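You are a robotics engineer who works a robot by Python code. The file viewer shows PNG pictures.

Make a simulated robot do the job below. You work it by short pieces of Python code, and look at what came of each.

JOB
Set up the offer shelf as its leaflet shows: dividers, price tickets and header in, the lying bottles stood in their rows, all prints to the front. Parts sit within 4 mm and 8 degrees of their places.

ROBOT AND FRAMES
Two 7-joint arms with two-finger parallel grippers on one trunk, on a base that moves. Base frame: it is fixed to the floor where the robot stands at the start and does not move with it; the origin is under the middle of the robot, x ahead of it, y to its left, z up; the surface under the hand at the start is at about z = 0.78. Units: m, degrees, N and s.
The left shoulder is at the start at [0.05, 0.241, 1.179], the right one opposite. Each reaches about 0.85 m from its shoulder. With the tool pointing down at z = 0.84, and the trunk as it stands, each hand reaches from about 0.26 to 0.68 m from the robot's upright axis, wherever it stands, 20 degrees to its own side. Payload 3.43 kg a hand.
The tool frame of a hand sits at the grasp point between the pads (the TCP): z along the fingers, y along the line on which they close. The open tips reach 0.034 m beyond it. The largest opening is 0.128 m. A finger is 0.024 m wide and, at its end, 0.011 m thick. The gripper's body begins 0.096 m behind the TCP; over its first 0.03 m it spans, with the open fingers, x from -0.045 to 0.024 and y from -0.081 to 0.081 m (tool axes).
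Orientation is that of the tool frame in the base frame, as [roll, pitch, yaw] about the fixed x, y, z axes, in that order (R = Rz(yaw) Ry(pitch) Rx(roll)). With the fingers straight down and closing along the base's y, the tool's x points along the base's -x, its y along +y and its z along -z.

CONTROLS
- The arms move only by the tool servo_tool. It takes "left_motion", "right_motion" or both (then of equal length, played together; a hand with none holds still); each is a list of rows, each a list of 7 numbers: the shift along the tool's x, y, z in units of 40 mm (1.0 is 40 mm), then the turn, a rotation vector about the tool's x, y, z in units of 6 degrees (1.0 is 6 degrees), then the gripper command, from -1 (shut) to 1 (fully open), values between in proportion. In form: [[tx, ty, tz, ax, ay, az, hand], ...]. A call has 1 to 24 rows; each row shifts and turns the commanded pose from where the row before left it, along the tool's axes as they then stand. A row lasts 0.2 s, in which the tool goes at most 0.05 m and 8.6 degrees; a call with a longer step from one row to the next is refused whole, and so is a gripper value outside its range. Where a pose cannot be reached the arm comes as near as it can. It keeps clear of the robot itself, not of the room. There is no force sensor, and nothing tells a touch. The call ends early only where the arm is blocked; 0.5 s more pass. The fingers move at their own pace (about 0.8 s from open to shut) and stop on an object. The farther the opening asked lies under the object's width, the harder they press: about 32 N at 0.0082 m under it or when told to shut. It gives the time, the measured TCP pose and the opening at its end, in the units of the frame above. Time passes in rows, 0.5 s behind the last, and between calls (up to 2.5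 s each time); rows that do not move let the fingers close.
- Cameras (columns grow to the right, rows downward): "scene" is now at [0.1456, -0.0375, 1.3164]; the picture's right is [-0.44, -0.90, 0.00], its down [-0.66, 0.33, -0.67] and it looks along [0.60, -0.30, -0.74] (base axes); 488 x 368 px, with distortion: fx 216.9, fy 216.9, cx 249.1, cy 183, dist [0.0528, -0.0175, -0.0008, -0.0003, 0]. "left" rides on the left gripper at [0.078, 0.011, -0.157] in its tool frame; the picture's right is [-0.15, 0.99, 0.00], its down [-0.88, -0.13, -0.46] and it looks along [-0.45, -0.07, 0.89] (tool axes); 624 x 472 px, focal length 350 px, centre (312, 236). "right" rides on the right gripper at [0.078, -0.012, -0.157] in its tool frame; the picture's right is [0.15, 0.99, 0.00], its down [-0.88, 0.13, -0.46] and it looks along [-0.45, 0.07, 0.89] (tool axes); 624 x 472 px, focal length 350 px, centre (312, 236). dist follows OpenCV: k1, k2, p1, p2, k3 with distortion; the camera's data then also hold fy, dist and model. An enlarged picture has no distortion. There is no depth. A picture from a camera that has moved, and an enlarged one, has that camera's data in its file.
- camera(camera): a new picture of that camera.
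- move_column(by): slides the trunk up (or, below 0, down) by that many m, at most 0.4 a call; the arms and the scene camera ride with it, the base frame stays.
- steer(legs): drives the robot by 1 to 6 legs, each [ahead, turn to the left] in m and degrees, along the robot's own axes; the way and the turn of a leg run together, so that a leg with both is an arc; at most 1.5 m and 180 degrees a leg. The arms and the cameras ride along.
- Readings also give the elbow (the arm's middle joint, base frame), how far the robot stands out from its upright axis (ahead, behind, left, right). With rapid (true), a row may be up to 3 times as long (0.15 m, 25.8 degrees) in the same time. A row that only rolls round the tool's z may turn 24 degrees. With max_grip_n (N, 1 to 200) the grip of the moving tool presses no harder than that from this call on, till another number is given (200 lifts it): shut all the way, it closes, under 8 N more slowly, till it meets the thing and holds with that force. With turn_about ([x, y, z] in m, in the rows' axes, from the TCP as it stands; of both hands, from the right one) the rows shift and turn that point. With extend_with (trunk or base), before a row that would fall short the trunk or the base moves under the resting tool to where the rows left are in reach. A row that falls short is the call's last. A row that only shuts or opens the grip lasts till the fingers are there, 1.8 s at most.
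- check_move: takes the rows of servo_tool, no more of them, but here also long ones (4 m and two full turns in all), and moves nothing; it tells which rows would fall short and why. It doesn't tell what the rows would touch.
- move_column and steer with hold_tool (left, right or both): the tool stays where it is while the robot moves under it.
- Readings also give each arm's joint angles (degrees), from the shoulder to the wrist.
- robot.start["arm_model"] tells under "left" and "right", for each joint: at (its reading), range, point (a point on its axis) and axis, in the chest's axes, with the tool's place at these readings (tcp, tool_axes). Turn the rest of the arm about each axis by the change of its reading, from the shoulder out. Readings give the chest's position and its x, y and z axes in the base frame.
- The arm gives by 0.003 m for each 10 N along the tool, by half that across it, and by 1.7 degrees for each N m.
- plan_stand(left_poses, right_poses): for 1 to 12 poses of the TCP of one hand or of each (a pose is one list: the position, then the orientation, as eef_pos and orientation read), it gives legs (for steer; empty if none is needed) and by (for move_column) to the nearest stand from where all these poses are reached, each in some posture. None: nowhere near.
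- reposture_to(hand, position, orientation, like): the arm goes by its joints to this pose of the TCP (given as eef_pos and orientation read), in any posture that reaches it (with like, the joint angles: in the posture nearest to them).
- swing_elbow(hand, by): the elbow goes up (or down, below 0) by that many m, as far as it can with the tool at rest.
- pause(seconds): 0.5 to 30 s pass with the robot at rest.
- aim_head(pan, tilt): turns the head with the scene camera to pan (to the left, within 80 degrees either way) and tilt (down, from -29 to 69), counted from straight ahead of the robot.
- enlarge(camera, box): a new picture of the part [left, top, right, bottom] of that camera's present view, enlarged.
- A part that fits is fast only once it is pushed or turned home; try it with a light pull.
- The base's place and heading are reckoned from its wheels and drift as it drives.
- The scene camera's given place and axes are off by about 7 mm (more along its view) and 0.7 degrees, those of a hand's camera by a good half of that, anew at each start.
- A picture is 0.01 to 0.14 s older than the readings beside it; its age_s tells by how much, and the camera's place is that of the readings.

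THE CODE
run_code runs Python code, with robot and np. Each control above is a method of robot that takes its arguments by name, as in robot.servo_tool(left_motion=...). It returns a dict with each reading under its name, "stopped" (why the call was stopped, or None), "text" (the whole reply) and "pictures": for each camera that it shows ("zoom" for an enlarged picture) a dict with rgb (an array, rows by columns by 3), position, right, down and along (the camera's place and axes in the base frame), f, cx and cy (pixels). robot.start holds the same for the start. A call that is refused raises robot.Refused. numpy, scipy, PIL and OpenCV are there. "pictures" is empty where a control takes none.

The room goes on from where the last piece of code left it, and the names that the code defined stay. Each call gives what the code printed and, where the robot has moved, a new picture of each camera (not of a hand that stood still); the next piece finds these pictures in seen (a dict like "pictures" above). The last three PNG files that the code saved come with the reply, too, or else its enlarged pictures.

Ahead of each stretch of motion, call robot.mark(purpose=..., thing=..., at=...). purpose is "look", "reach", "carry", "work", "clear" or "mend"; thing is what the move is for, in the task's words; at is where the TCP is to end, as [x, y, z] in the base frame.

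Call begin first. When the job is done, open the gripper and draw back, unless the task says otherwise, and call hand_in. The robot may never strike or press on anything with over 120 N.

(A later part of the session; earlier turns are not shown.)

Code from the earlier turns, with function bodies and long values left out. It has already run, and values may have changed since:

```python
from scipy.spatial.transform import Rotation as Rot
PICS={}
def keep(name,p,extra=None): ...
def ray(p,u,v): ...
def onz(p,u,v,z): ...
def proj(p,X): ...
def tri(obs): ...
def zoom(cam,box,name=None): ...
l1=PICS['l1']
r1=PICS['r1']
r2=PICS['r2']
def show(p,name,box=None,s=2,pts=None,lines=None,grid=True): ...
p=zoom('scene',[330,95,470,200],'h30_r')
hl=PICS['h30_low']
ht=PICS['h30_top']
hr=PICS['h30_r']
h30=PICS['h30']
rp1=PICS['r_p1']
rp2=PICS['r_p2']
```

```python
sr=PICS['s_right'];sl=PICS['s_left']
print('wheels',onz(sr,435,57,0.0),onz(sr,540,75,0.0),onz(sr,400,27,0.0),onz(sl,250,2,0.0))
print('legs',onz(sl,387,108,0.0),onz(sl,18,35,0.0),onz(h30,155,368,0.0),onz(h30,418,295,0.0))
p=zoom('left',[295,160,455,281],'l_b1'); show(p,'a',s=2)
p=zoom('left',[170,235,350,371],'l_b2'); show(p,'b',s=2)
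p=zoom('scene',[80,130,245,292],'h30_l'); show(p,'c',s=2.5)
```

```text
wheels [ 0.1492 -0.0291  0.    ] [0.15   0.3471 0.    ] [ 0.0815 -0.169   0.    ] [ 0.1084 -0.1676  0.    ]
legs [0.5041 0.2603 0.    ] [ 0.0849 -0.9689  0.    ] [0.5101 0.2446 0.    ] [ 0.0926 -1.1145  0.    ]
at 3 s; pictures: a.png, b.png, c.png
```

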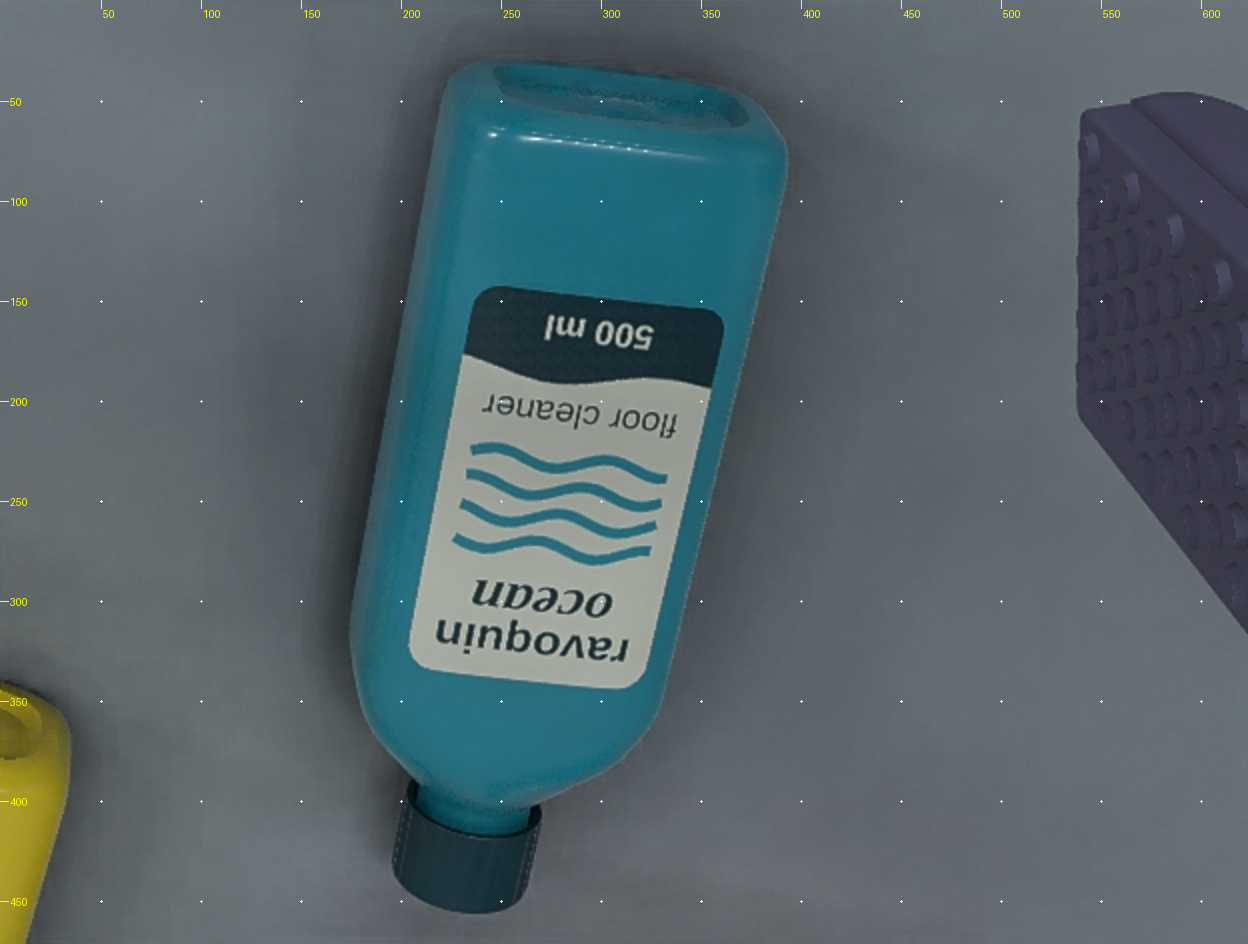

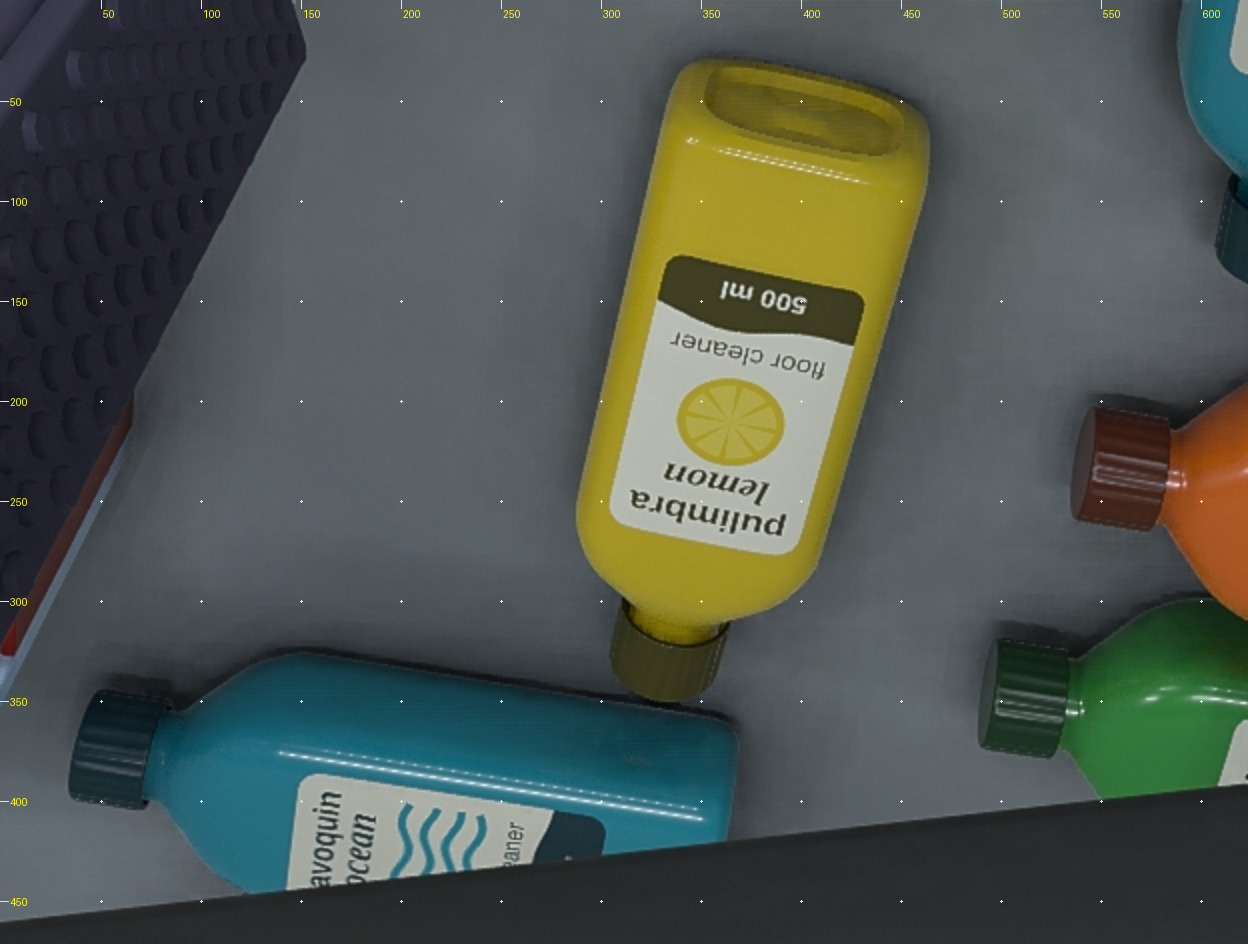

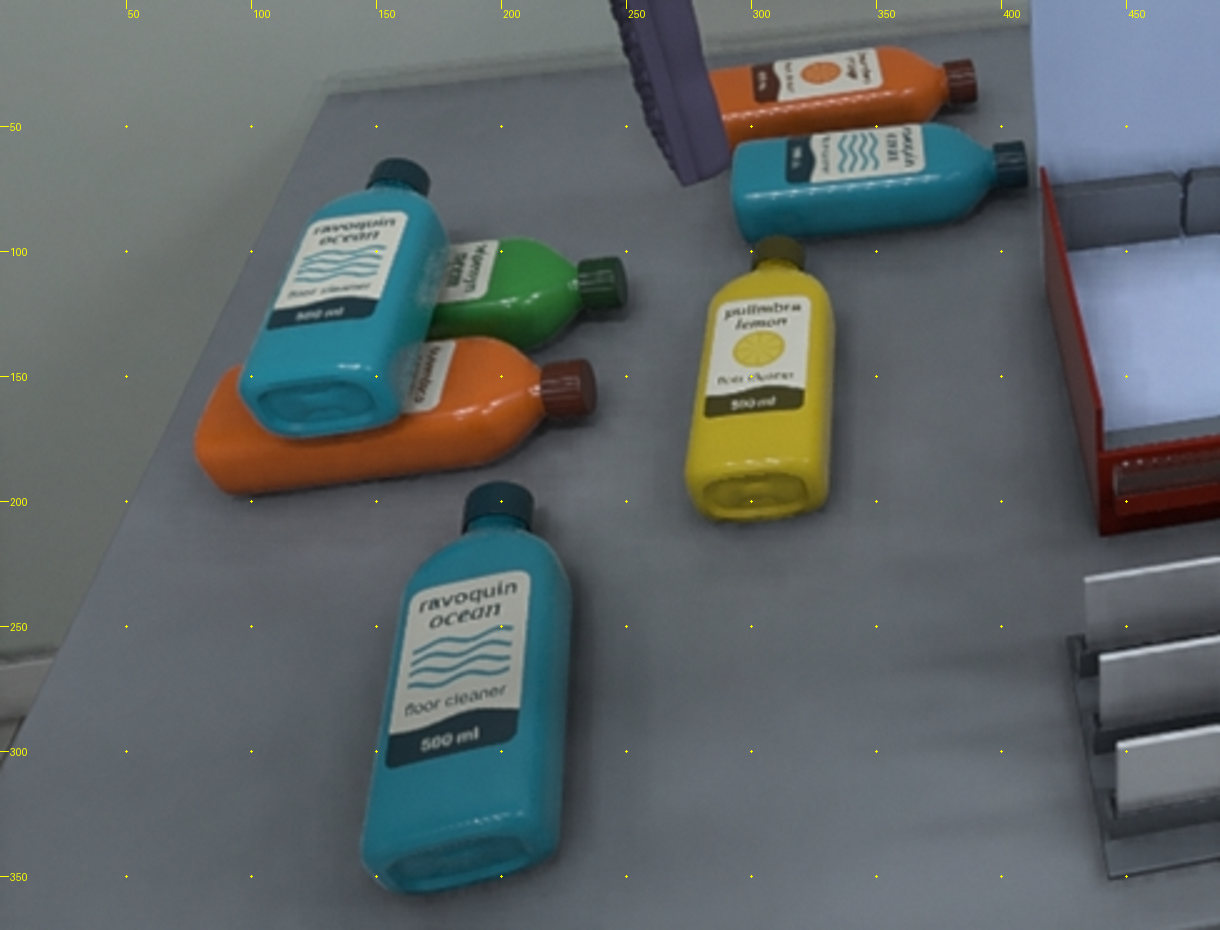

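```python
TH=np.radians(-20.3)
def T2(X):
    X=np.array(X);c,s=np.cos(TH),np.sin(TH)
    return np.array([c*X[0]+s*X[1],-s*X[0]+c*X[1],X[2]])
b1=PICS['l_b1'];b2=PICS['l_b2'];hL=PICS['h30_l']
zc=0.805
print('blue near: width',np.linalg.norm(onz(b1,198,200,zc)-onz(b1,367,220,zc)),'cap',np.linalg.norm(onz(b1,198,412,zc)-onz(b1,268,420,zc)))
print('bottom',T2(onz(b1,309,52,zc)),'capend',T2(onz(b1,230,440,zc)))
print('label', tri([(b1,298,165),(hL,180,295)]), tri([(b2,365,210),(hL,303,139)]))
print('yellow',T2(onz(b2,401,53,zc)),T2(onz(b2,330,335,zc)))
print('blue far',T2(onz(b2,42,373,zc)),T2(onz(b2,77,376,zc)),T2(onz(b2,365,400,zc)), 'from scene',T2(onz(hL,409,65,zc)))
print('orange cap',T2(onz(b2,541,232,zc)),T2(onz(b2,579,236,zc)),'green cap',T2(onz(b2,494,348,zc)),T2(onz(b2,530,350,zc)))
print('orange far',T2(onz(hL,388,32,zc)))
print('blue top',T2(onz(hL,159,68,zc+.05)),T2(onz(hL,125,161,zc+.05)))
print('right yellow cap',T2(onz(hr,157,205,zc)),'orange',T2(onz(hr,210,251,zc)),'yellow far cap',T2(onz(hr,143,99,zc)),'green cap',T2(onz(PICS['h62_r'],318,118,zc+.05)))
print('header bot',T2(onz(hr,20,192,0.783)),T2(onz(hr,178,178,0.783)), T2(onz(PICS['h62_r'],285,190,0.783)))
for n,q in [('tabFL',(17,342)),('tabBL',(115,146))]: print(n,T2(onz(h30,*q,0.78)))
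print('tabBR',T2(onz(PICS['h62_r'],293,64,0.78)))
h62=PICS['h62']
print('leaflet',T2(onz(h62,261,189,0.78)),T2(onz(h62,299,215,0.78)),T2(onz(h62,363,168,0.78)))
print('leaflet top',T2(tri([(sr,87,192),(h30,427,139)])[0]))
print('shelf',T2([0.497,-0.2434,0.7893]),T2([0.3814,-0.5561,0.7936]),T2([0.5612,-0.618,0.892]))
a=T2(onz(ht,302,219,0.885)); print(a)
# back panel on plane a=const
def ona(p,u,v,a):
    o,d=ray(p,u,v); o=T2(o); d=T2(d); return o+d*(a-o[0])/d[0]
for q in [(30,97),(346,70),(68,93),(68,68),(320,50)]: print(ona(ht,*q,a[0]))
```

```text
blue near: width 0.07764319681286432 cap 0.034726341957318496
bottom [0.4214 0.2489 0.805 ] capend [0.6187 0.267  0.805 ]
label (array([0.5436, 0.0762, 0.7825]), [5.7, 5.7]) (array([ 0.7274, -0.1344,  0.7736]), [2.7, 2.7])
yellow [0.5966 0.1299 0.805 ] [0.8001 0.1216 0.805 ]
blue far [ 0.8675 -0.049   0.805 ] [ 0.8655 -0.0275  0.805 ] [0.8485 0.151  0.805 ] from scene [ 0.8505 -0.057   0.805 ]
orange cap [0.6974 0.23   0.805 ] [0.6957 0.2523 0.805 ] green cap [0.7897 0.2216 0.805 ] [0.7867 0.2436 0.805 ]
orange far [ 0.9591 -0.0312  0.805 ]
blue top [0.8408 0.3302 0.855 ] [0.6436 0.3273 0.855 ]
right yellow cap [ 0.79   -0.6098  0.805 ] orange [ 0.7038 -0.617   0.805 ] yellow far cap [ 1.0218 -0.7346  0.805 ] green cap [ 0.841  -0.7311  0.855 ]
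header bot [ 0.8699 -0.4878  0.783 ] [ 0.8652 -0.6948  0.783 ] [ 0.8594 -0.7086  0.783 ]
tabFL [0.3429 0.45   0.78  ]
tabBL [1.0592 0.4501 0.78  ]
tabBR [ 1.0712 -0.9149  0.78  ]
leaflet [ 0.5631 -0.4807  0.78  ] [ 0.3854 -0.4842  0.78  ] [ 0.3727 -0.8942  0.78  ]
leaflet top [ 0.5219 -0.4619  1.052 ]
shelf [ 0.5506 -0.0559  0.7893] [ 0.5506 -0.3892  0.7936] [ 0.7407 -0.3849  0.892 ]
[ 0.7437 -0.3906  0.885 ]
[ 0.7437 -0.054   1.067 ]
[ 0.7437 -0.3882  1.0716]
[ 0.7437 -0.0921  1.0683]
[ 0.7437 -0.0921  1.093 ]
[ 0.7437 -0.3522  1.0943]
at 3 s; pictures: none, as the robot has not moved
```

```python
def fingers_model(pos,ori,op):
    R=Rot.from_euler('xyz',ori,degrees=True).as_matrix();L=[]
    for s in(1,-1):
        y=s*op/2
        P=np.array([[0.012,y,-0.09],[0.012,y,0.034],[-0.012,y,0.034],[-0.012,y,-0.09]])
        L.append(P@R.T+pos)
    return L
st=robot.start
FL=fingers_model(st['left_eef_pos'],st['left_orientation'],st['left_opening'])
FR=fingers_model(st['right_eef_pos'],st['right_orientation'],st['right_opening'])
p=zoom('left',[110,190,270,311],'l_f1'); show(p,'a',s=2,lines=FL)
p=zoom('left',[410,160,570,281],'l_f2'); show(p,'b',s=2,lines=FL)
p=zoom('scene',[380,60,488,170],'h30_fr'); show(p,'c',s=2.5,lines=FR)
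```

```text
at 3 s; pictures: a.png, b.png, c.png
```

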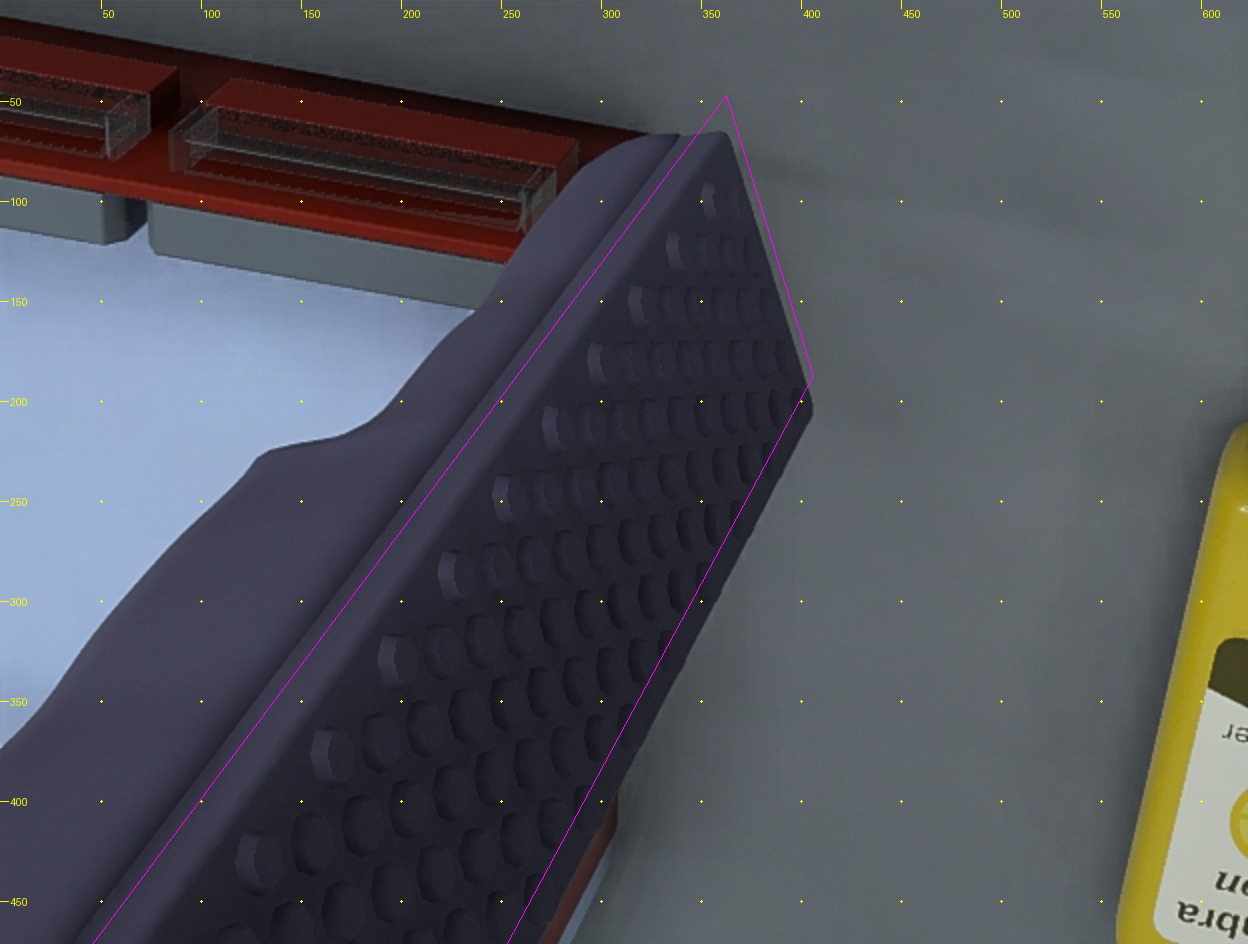

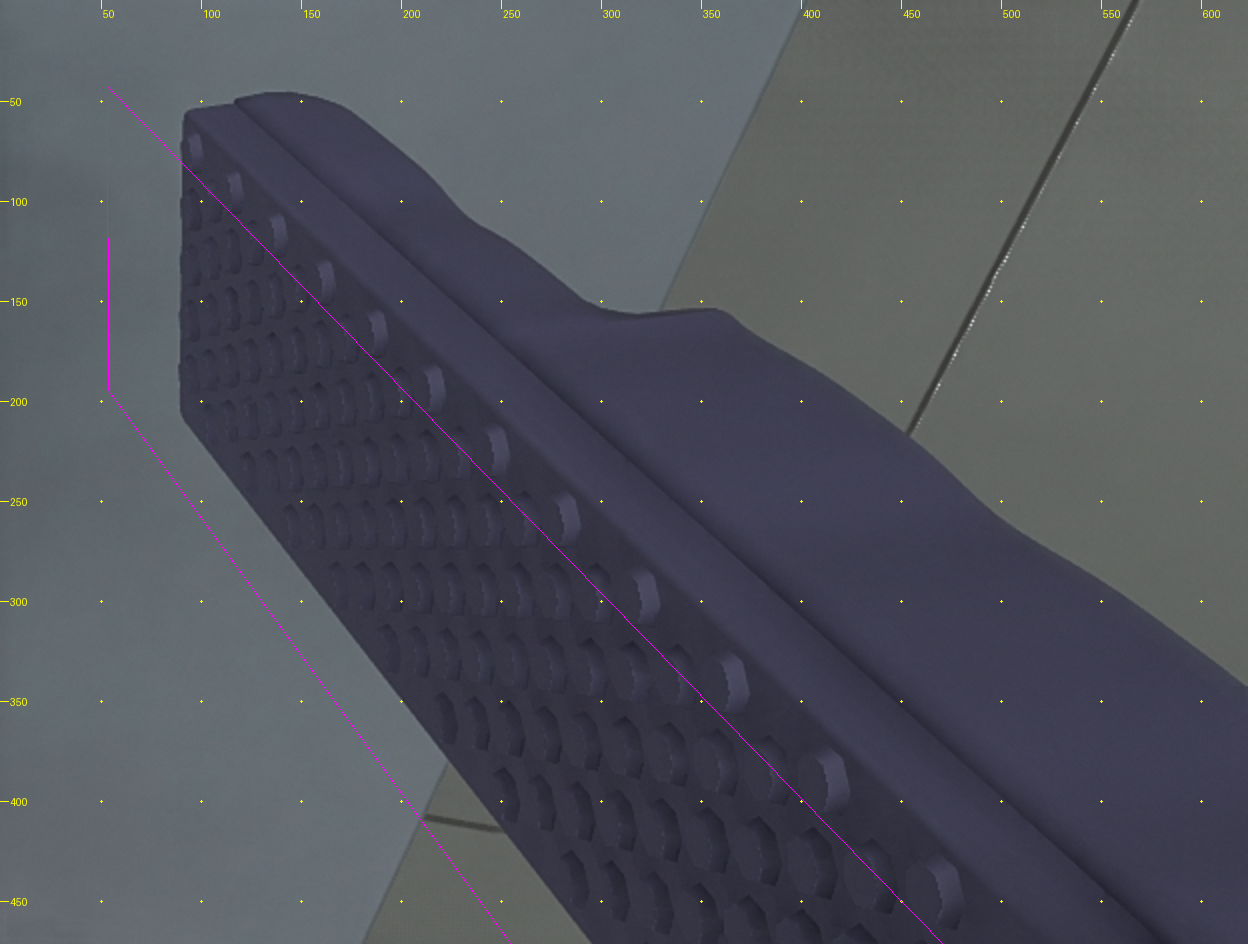

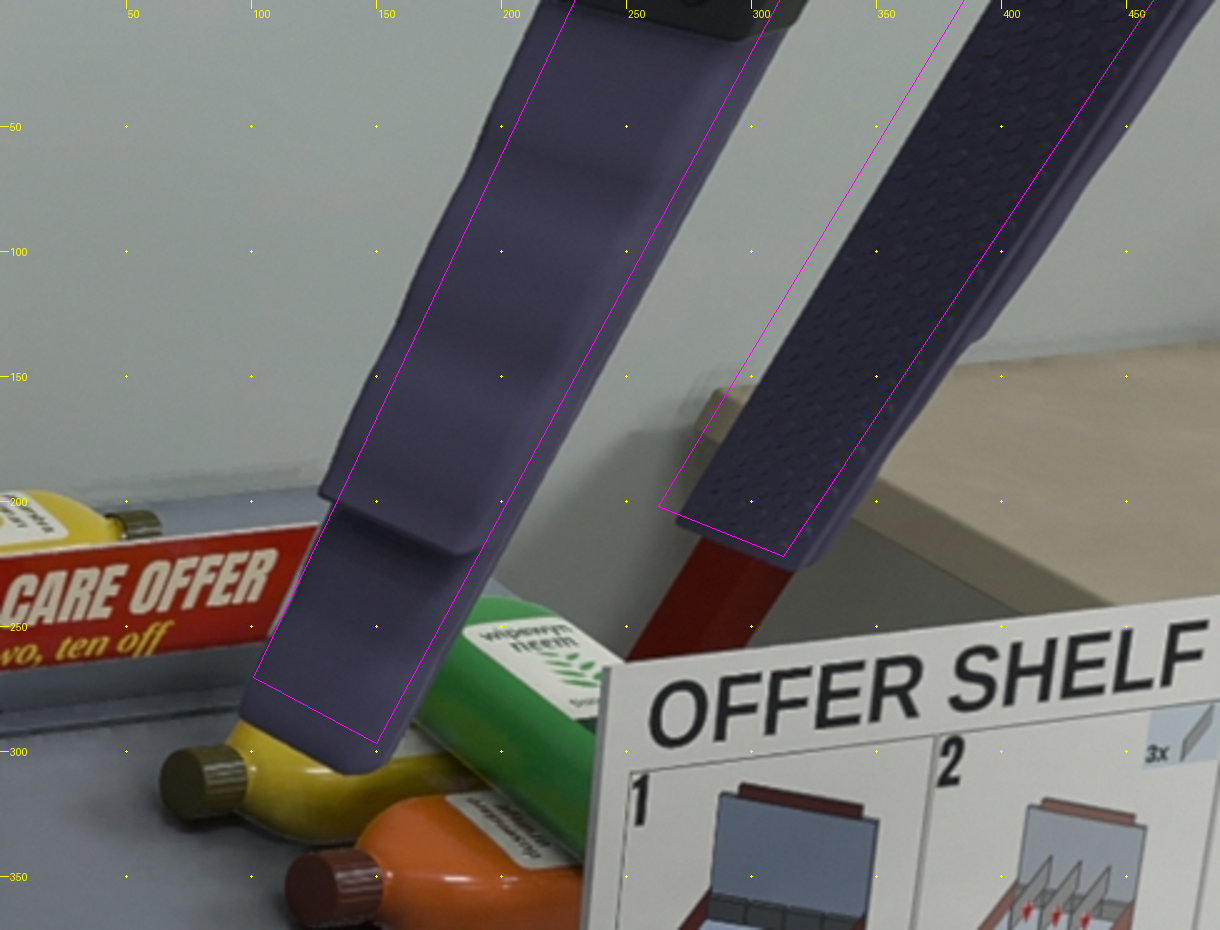

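```python
p=zoom('right',[360,0,624,200],'r_base'); show(p,'a',s=1.5)
p=zoom('right',[90,165,250,286],'r_f1'); show(p,'b',s=2,lines=FR)
p=zoom('right',[395,195,555,316],'r_f2'); show(p,'c',s=2,lines=FR)
```

```text
at 3 s; pictures: a.png, b.png, c.png
```

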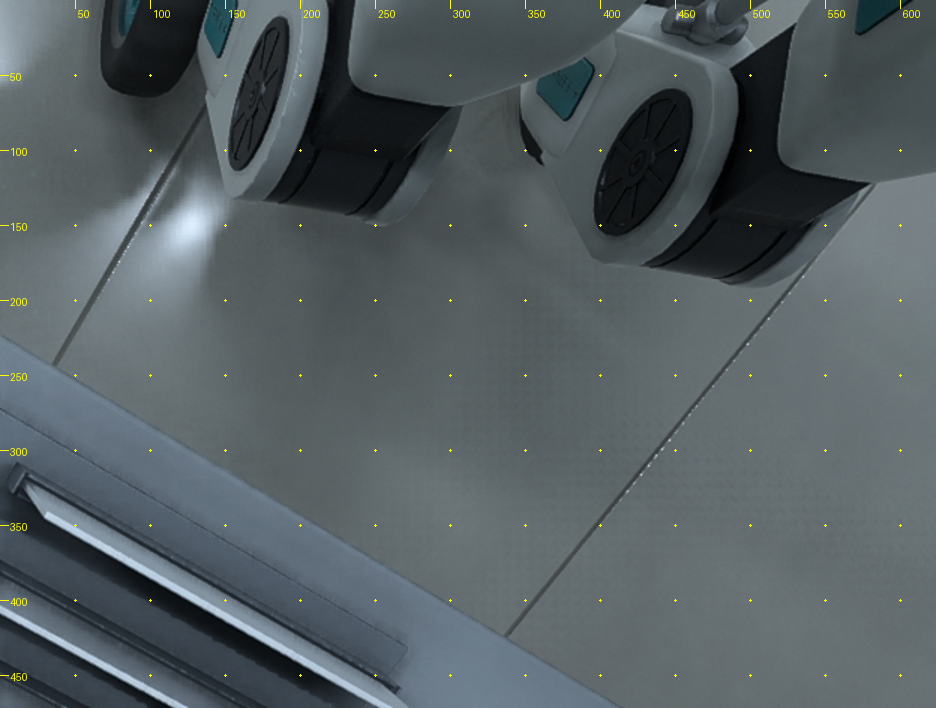

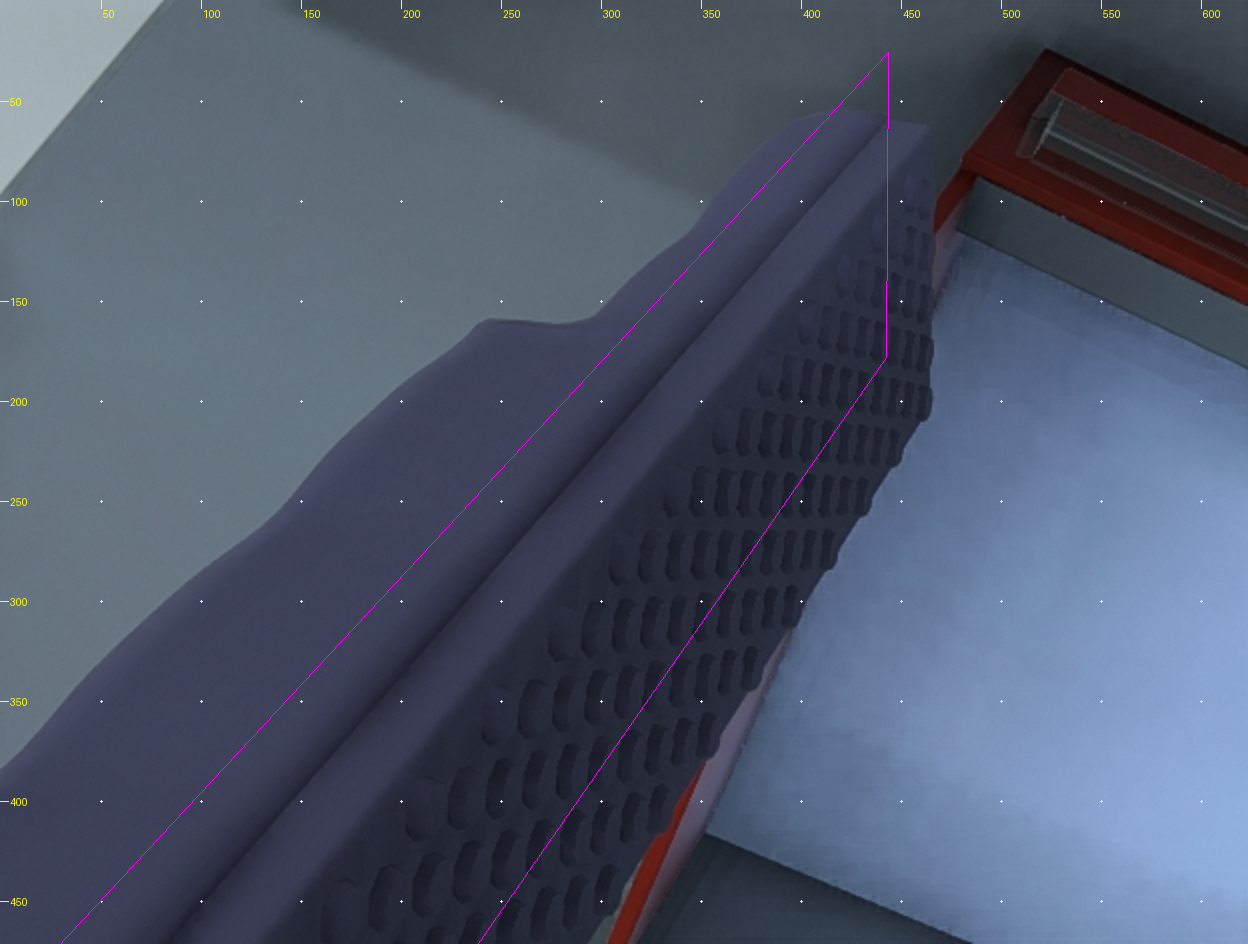

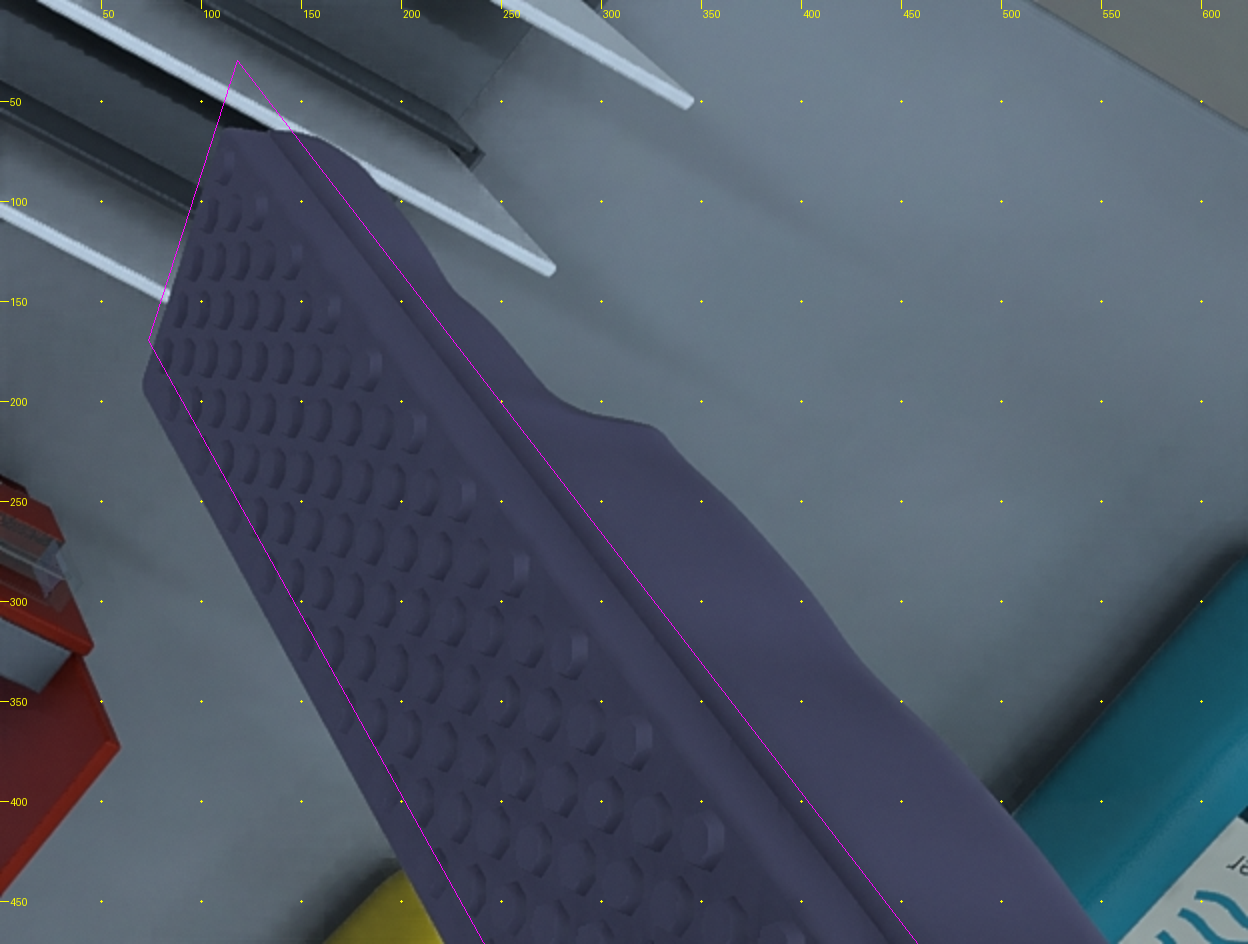

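```python
p=zoom('right',[222,66,372,179],'r_t'); show(p,'a',s=2)
p=zoom('right',[325,122,495,251],'r_d'); show(p,'b',s=2)
p=zoom('right',[155,255,325,384],'r_c'); show(p,'c',s=2)
```

```text
at 3 s; pictures: a.png, b.png, c.png
```

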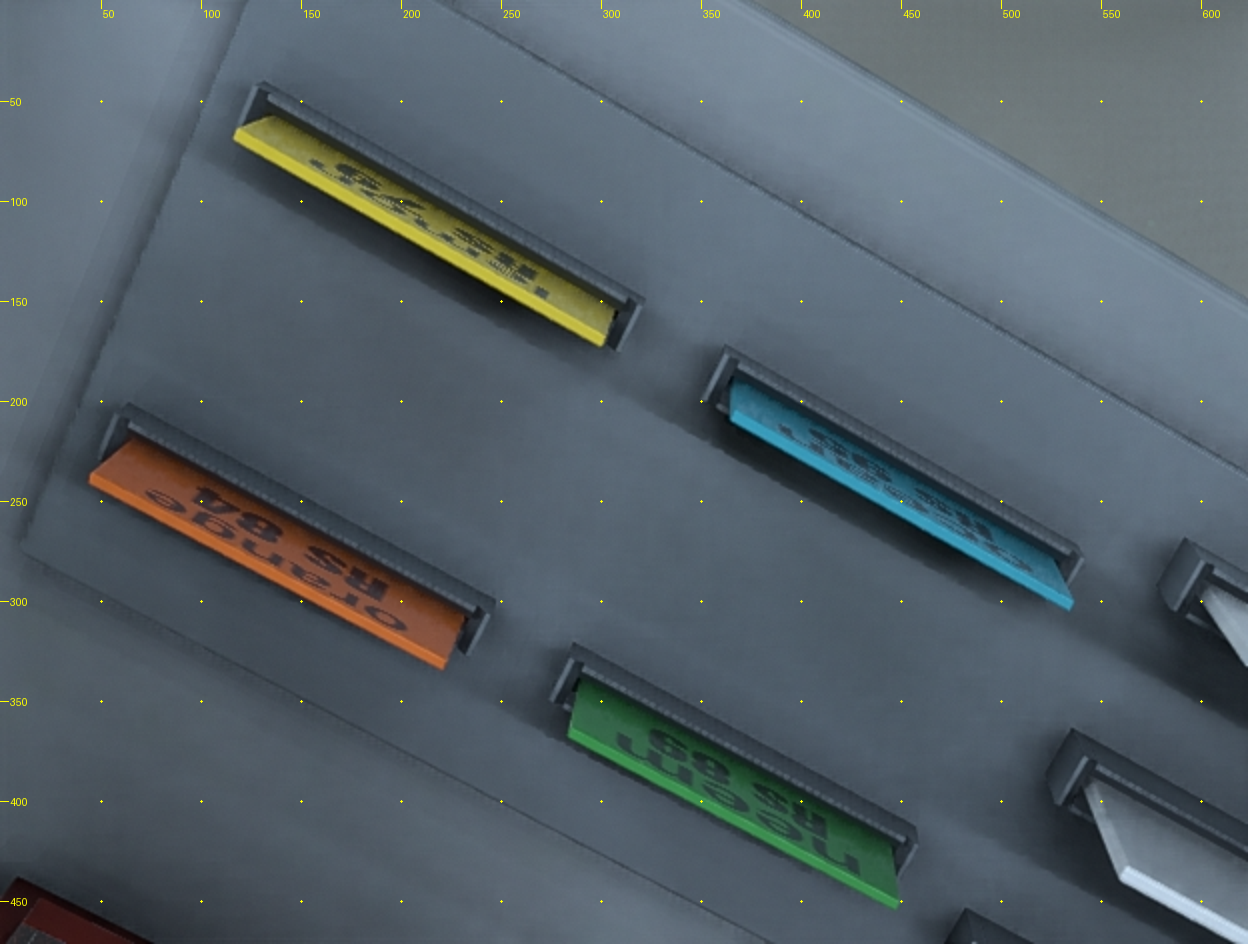

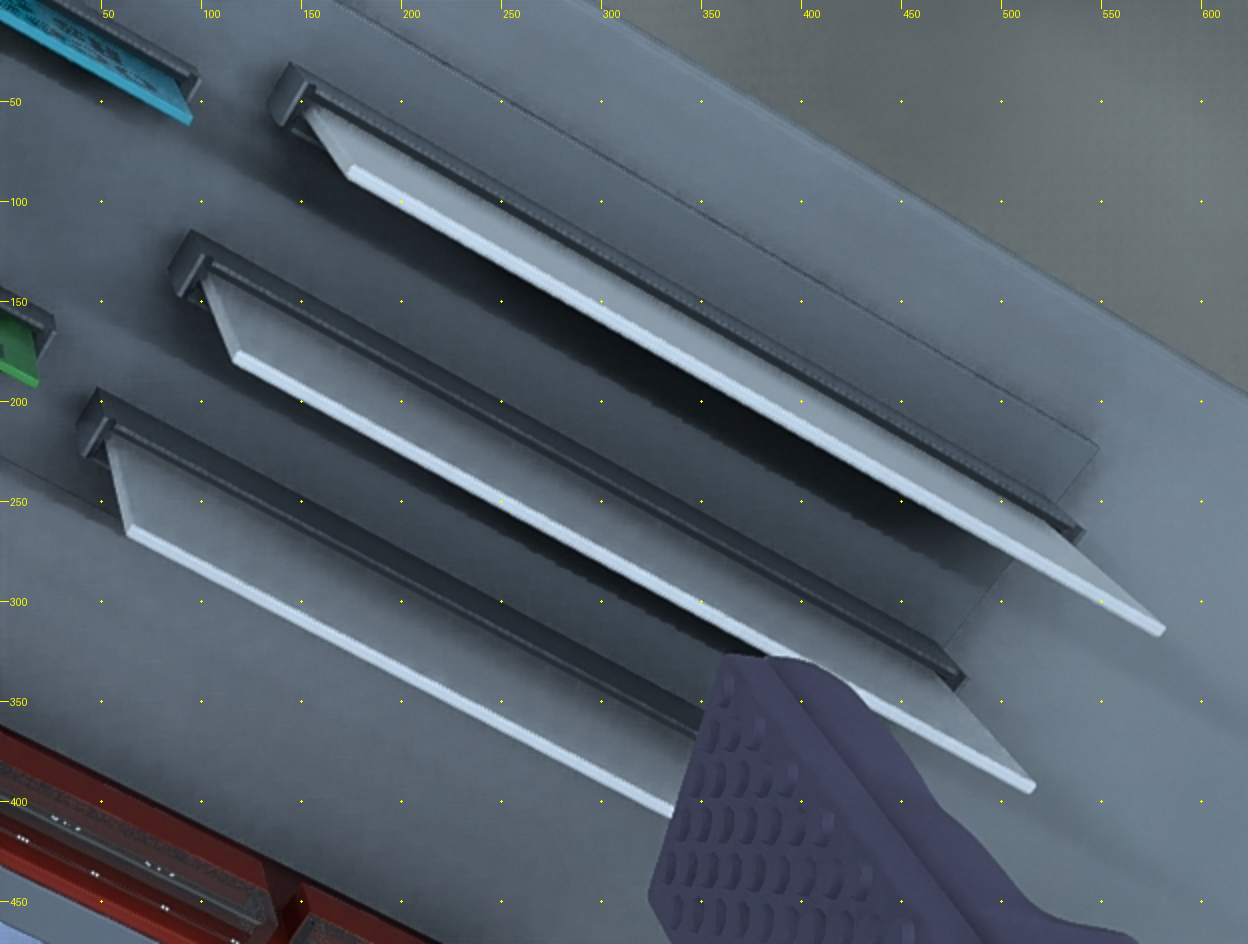

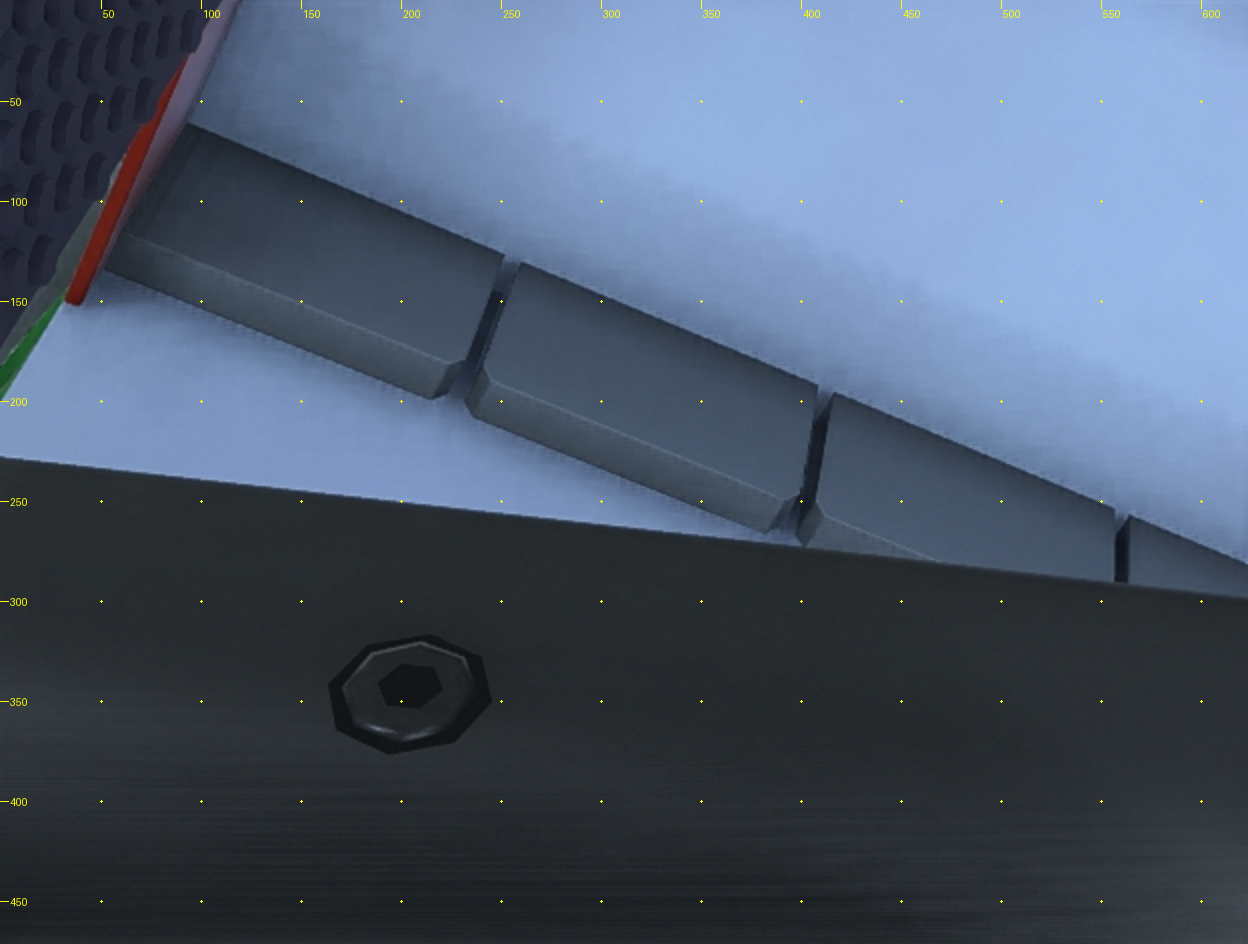

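```python
p=zoom('left',[0,76,130,174],'l_t'); show(p,'a',s=2)
p=zoom('left',[125,95,240,182],'l_d'); show(p,'b',s=2)
p=zoom('left',[0,250,120,341],'l_c'); show(p,'c',s=2)
```

```text
at 3 s; pictures: a.png, b.png, c.png
```

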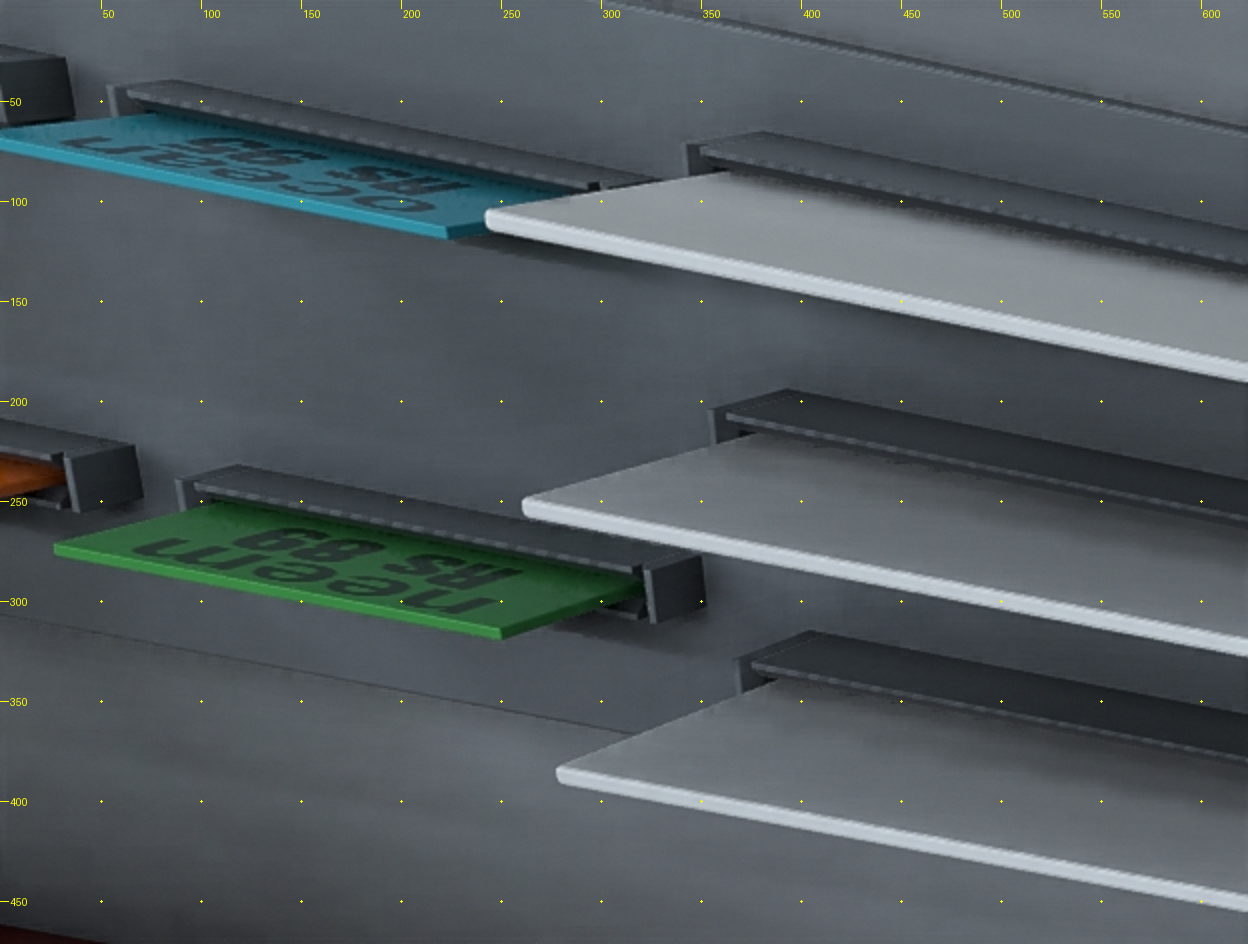

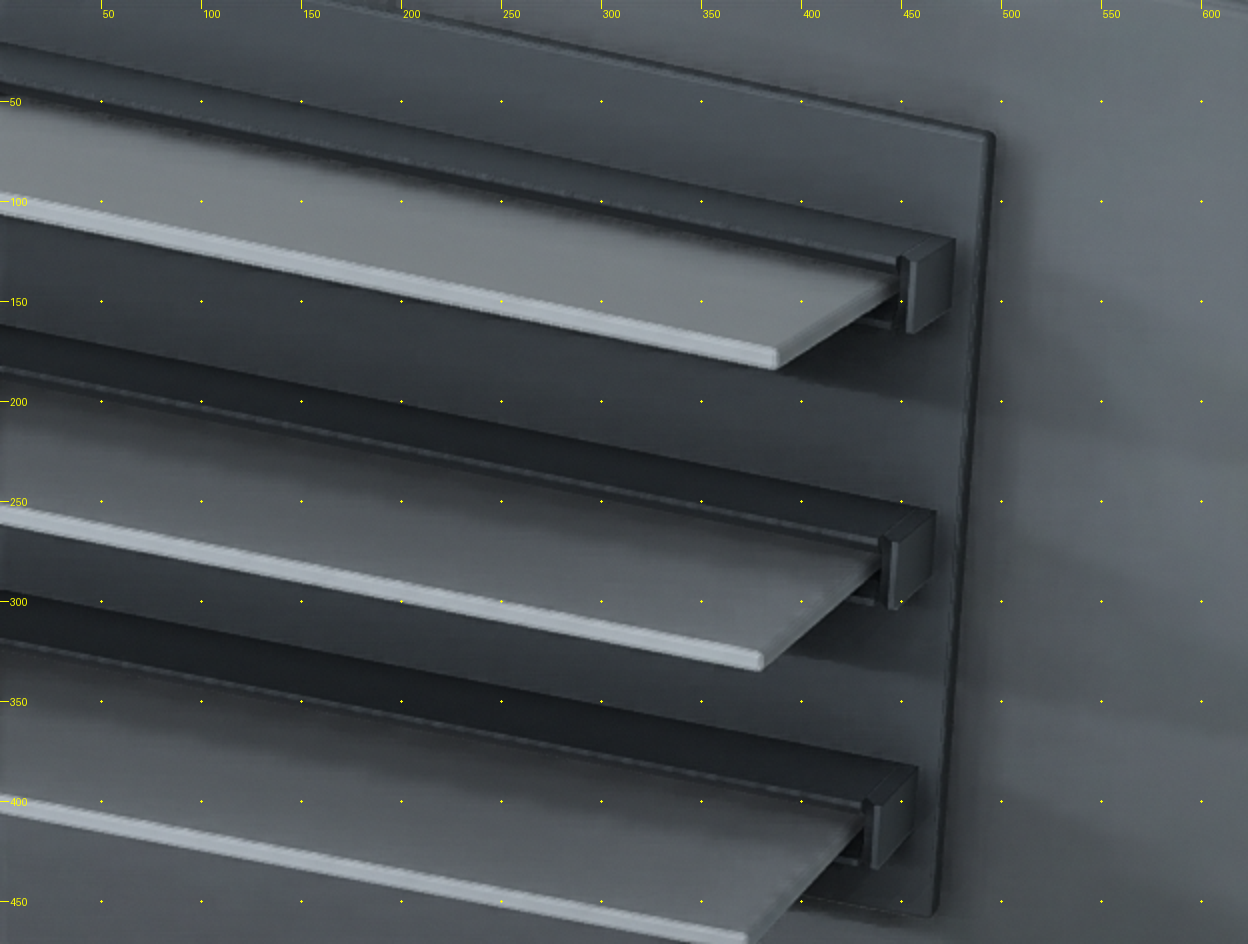

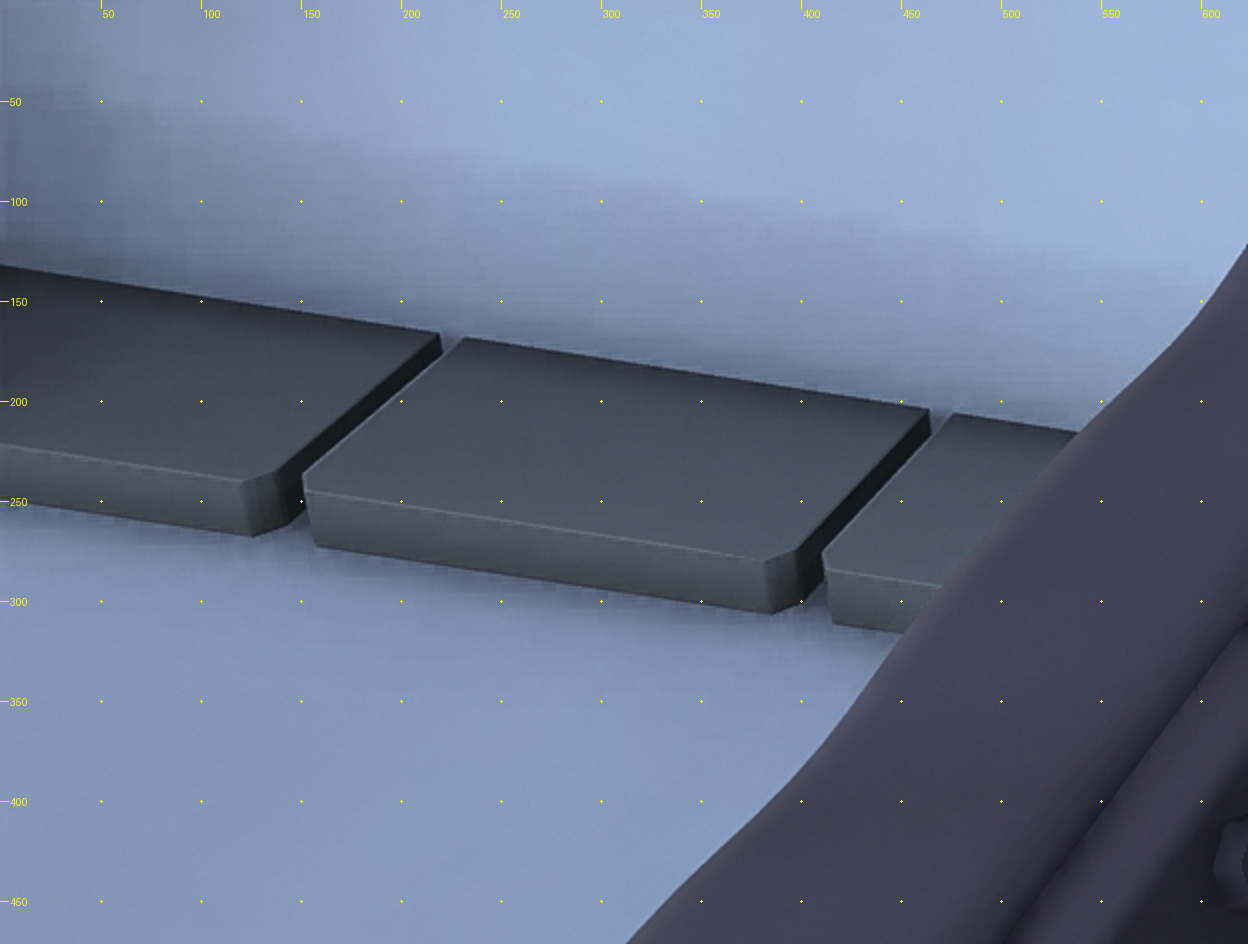

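```python
p=zoom('scene',[238,190,328,258],'h30_a'); show(p,'a',s=2.5)
p=zoom('scene',[310,175,400,256],'h30_b'); show(p,'b',s=2.5)
p=zoom('scene',[232,135,342,190],'h30_c'); show(p,'c',s=2.5)
```

```text
at 3 s; pictures: a.png, b.png, c.png
```

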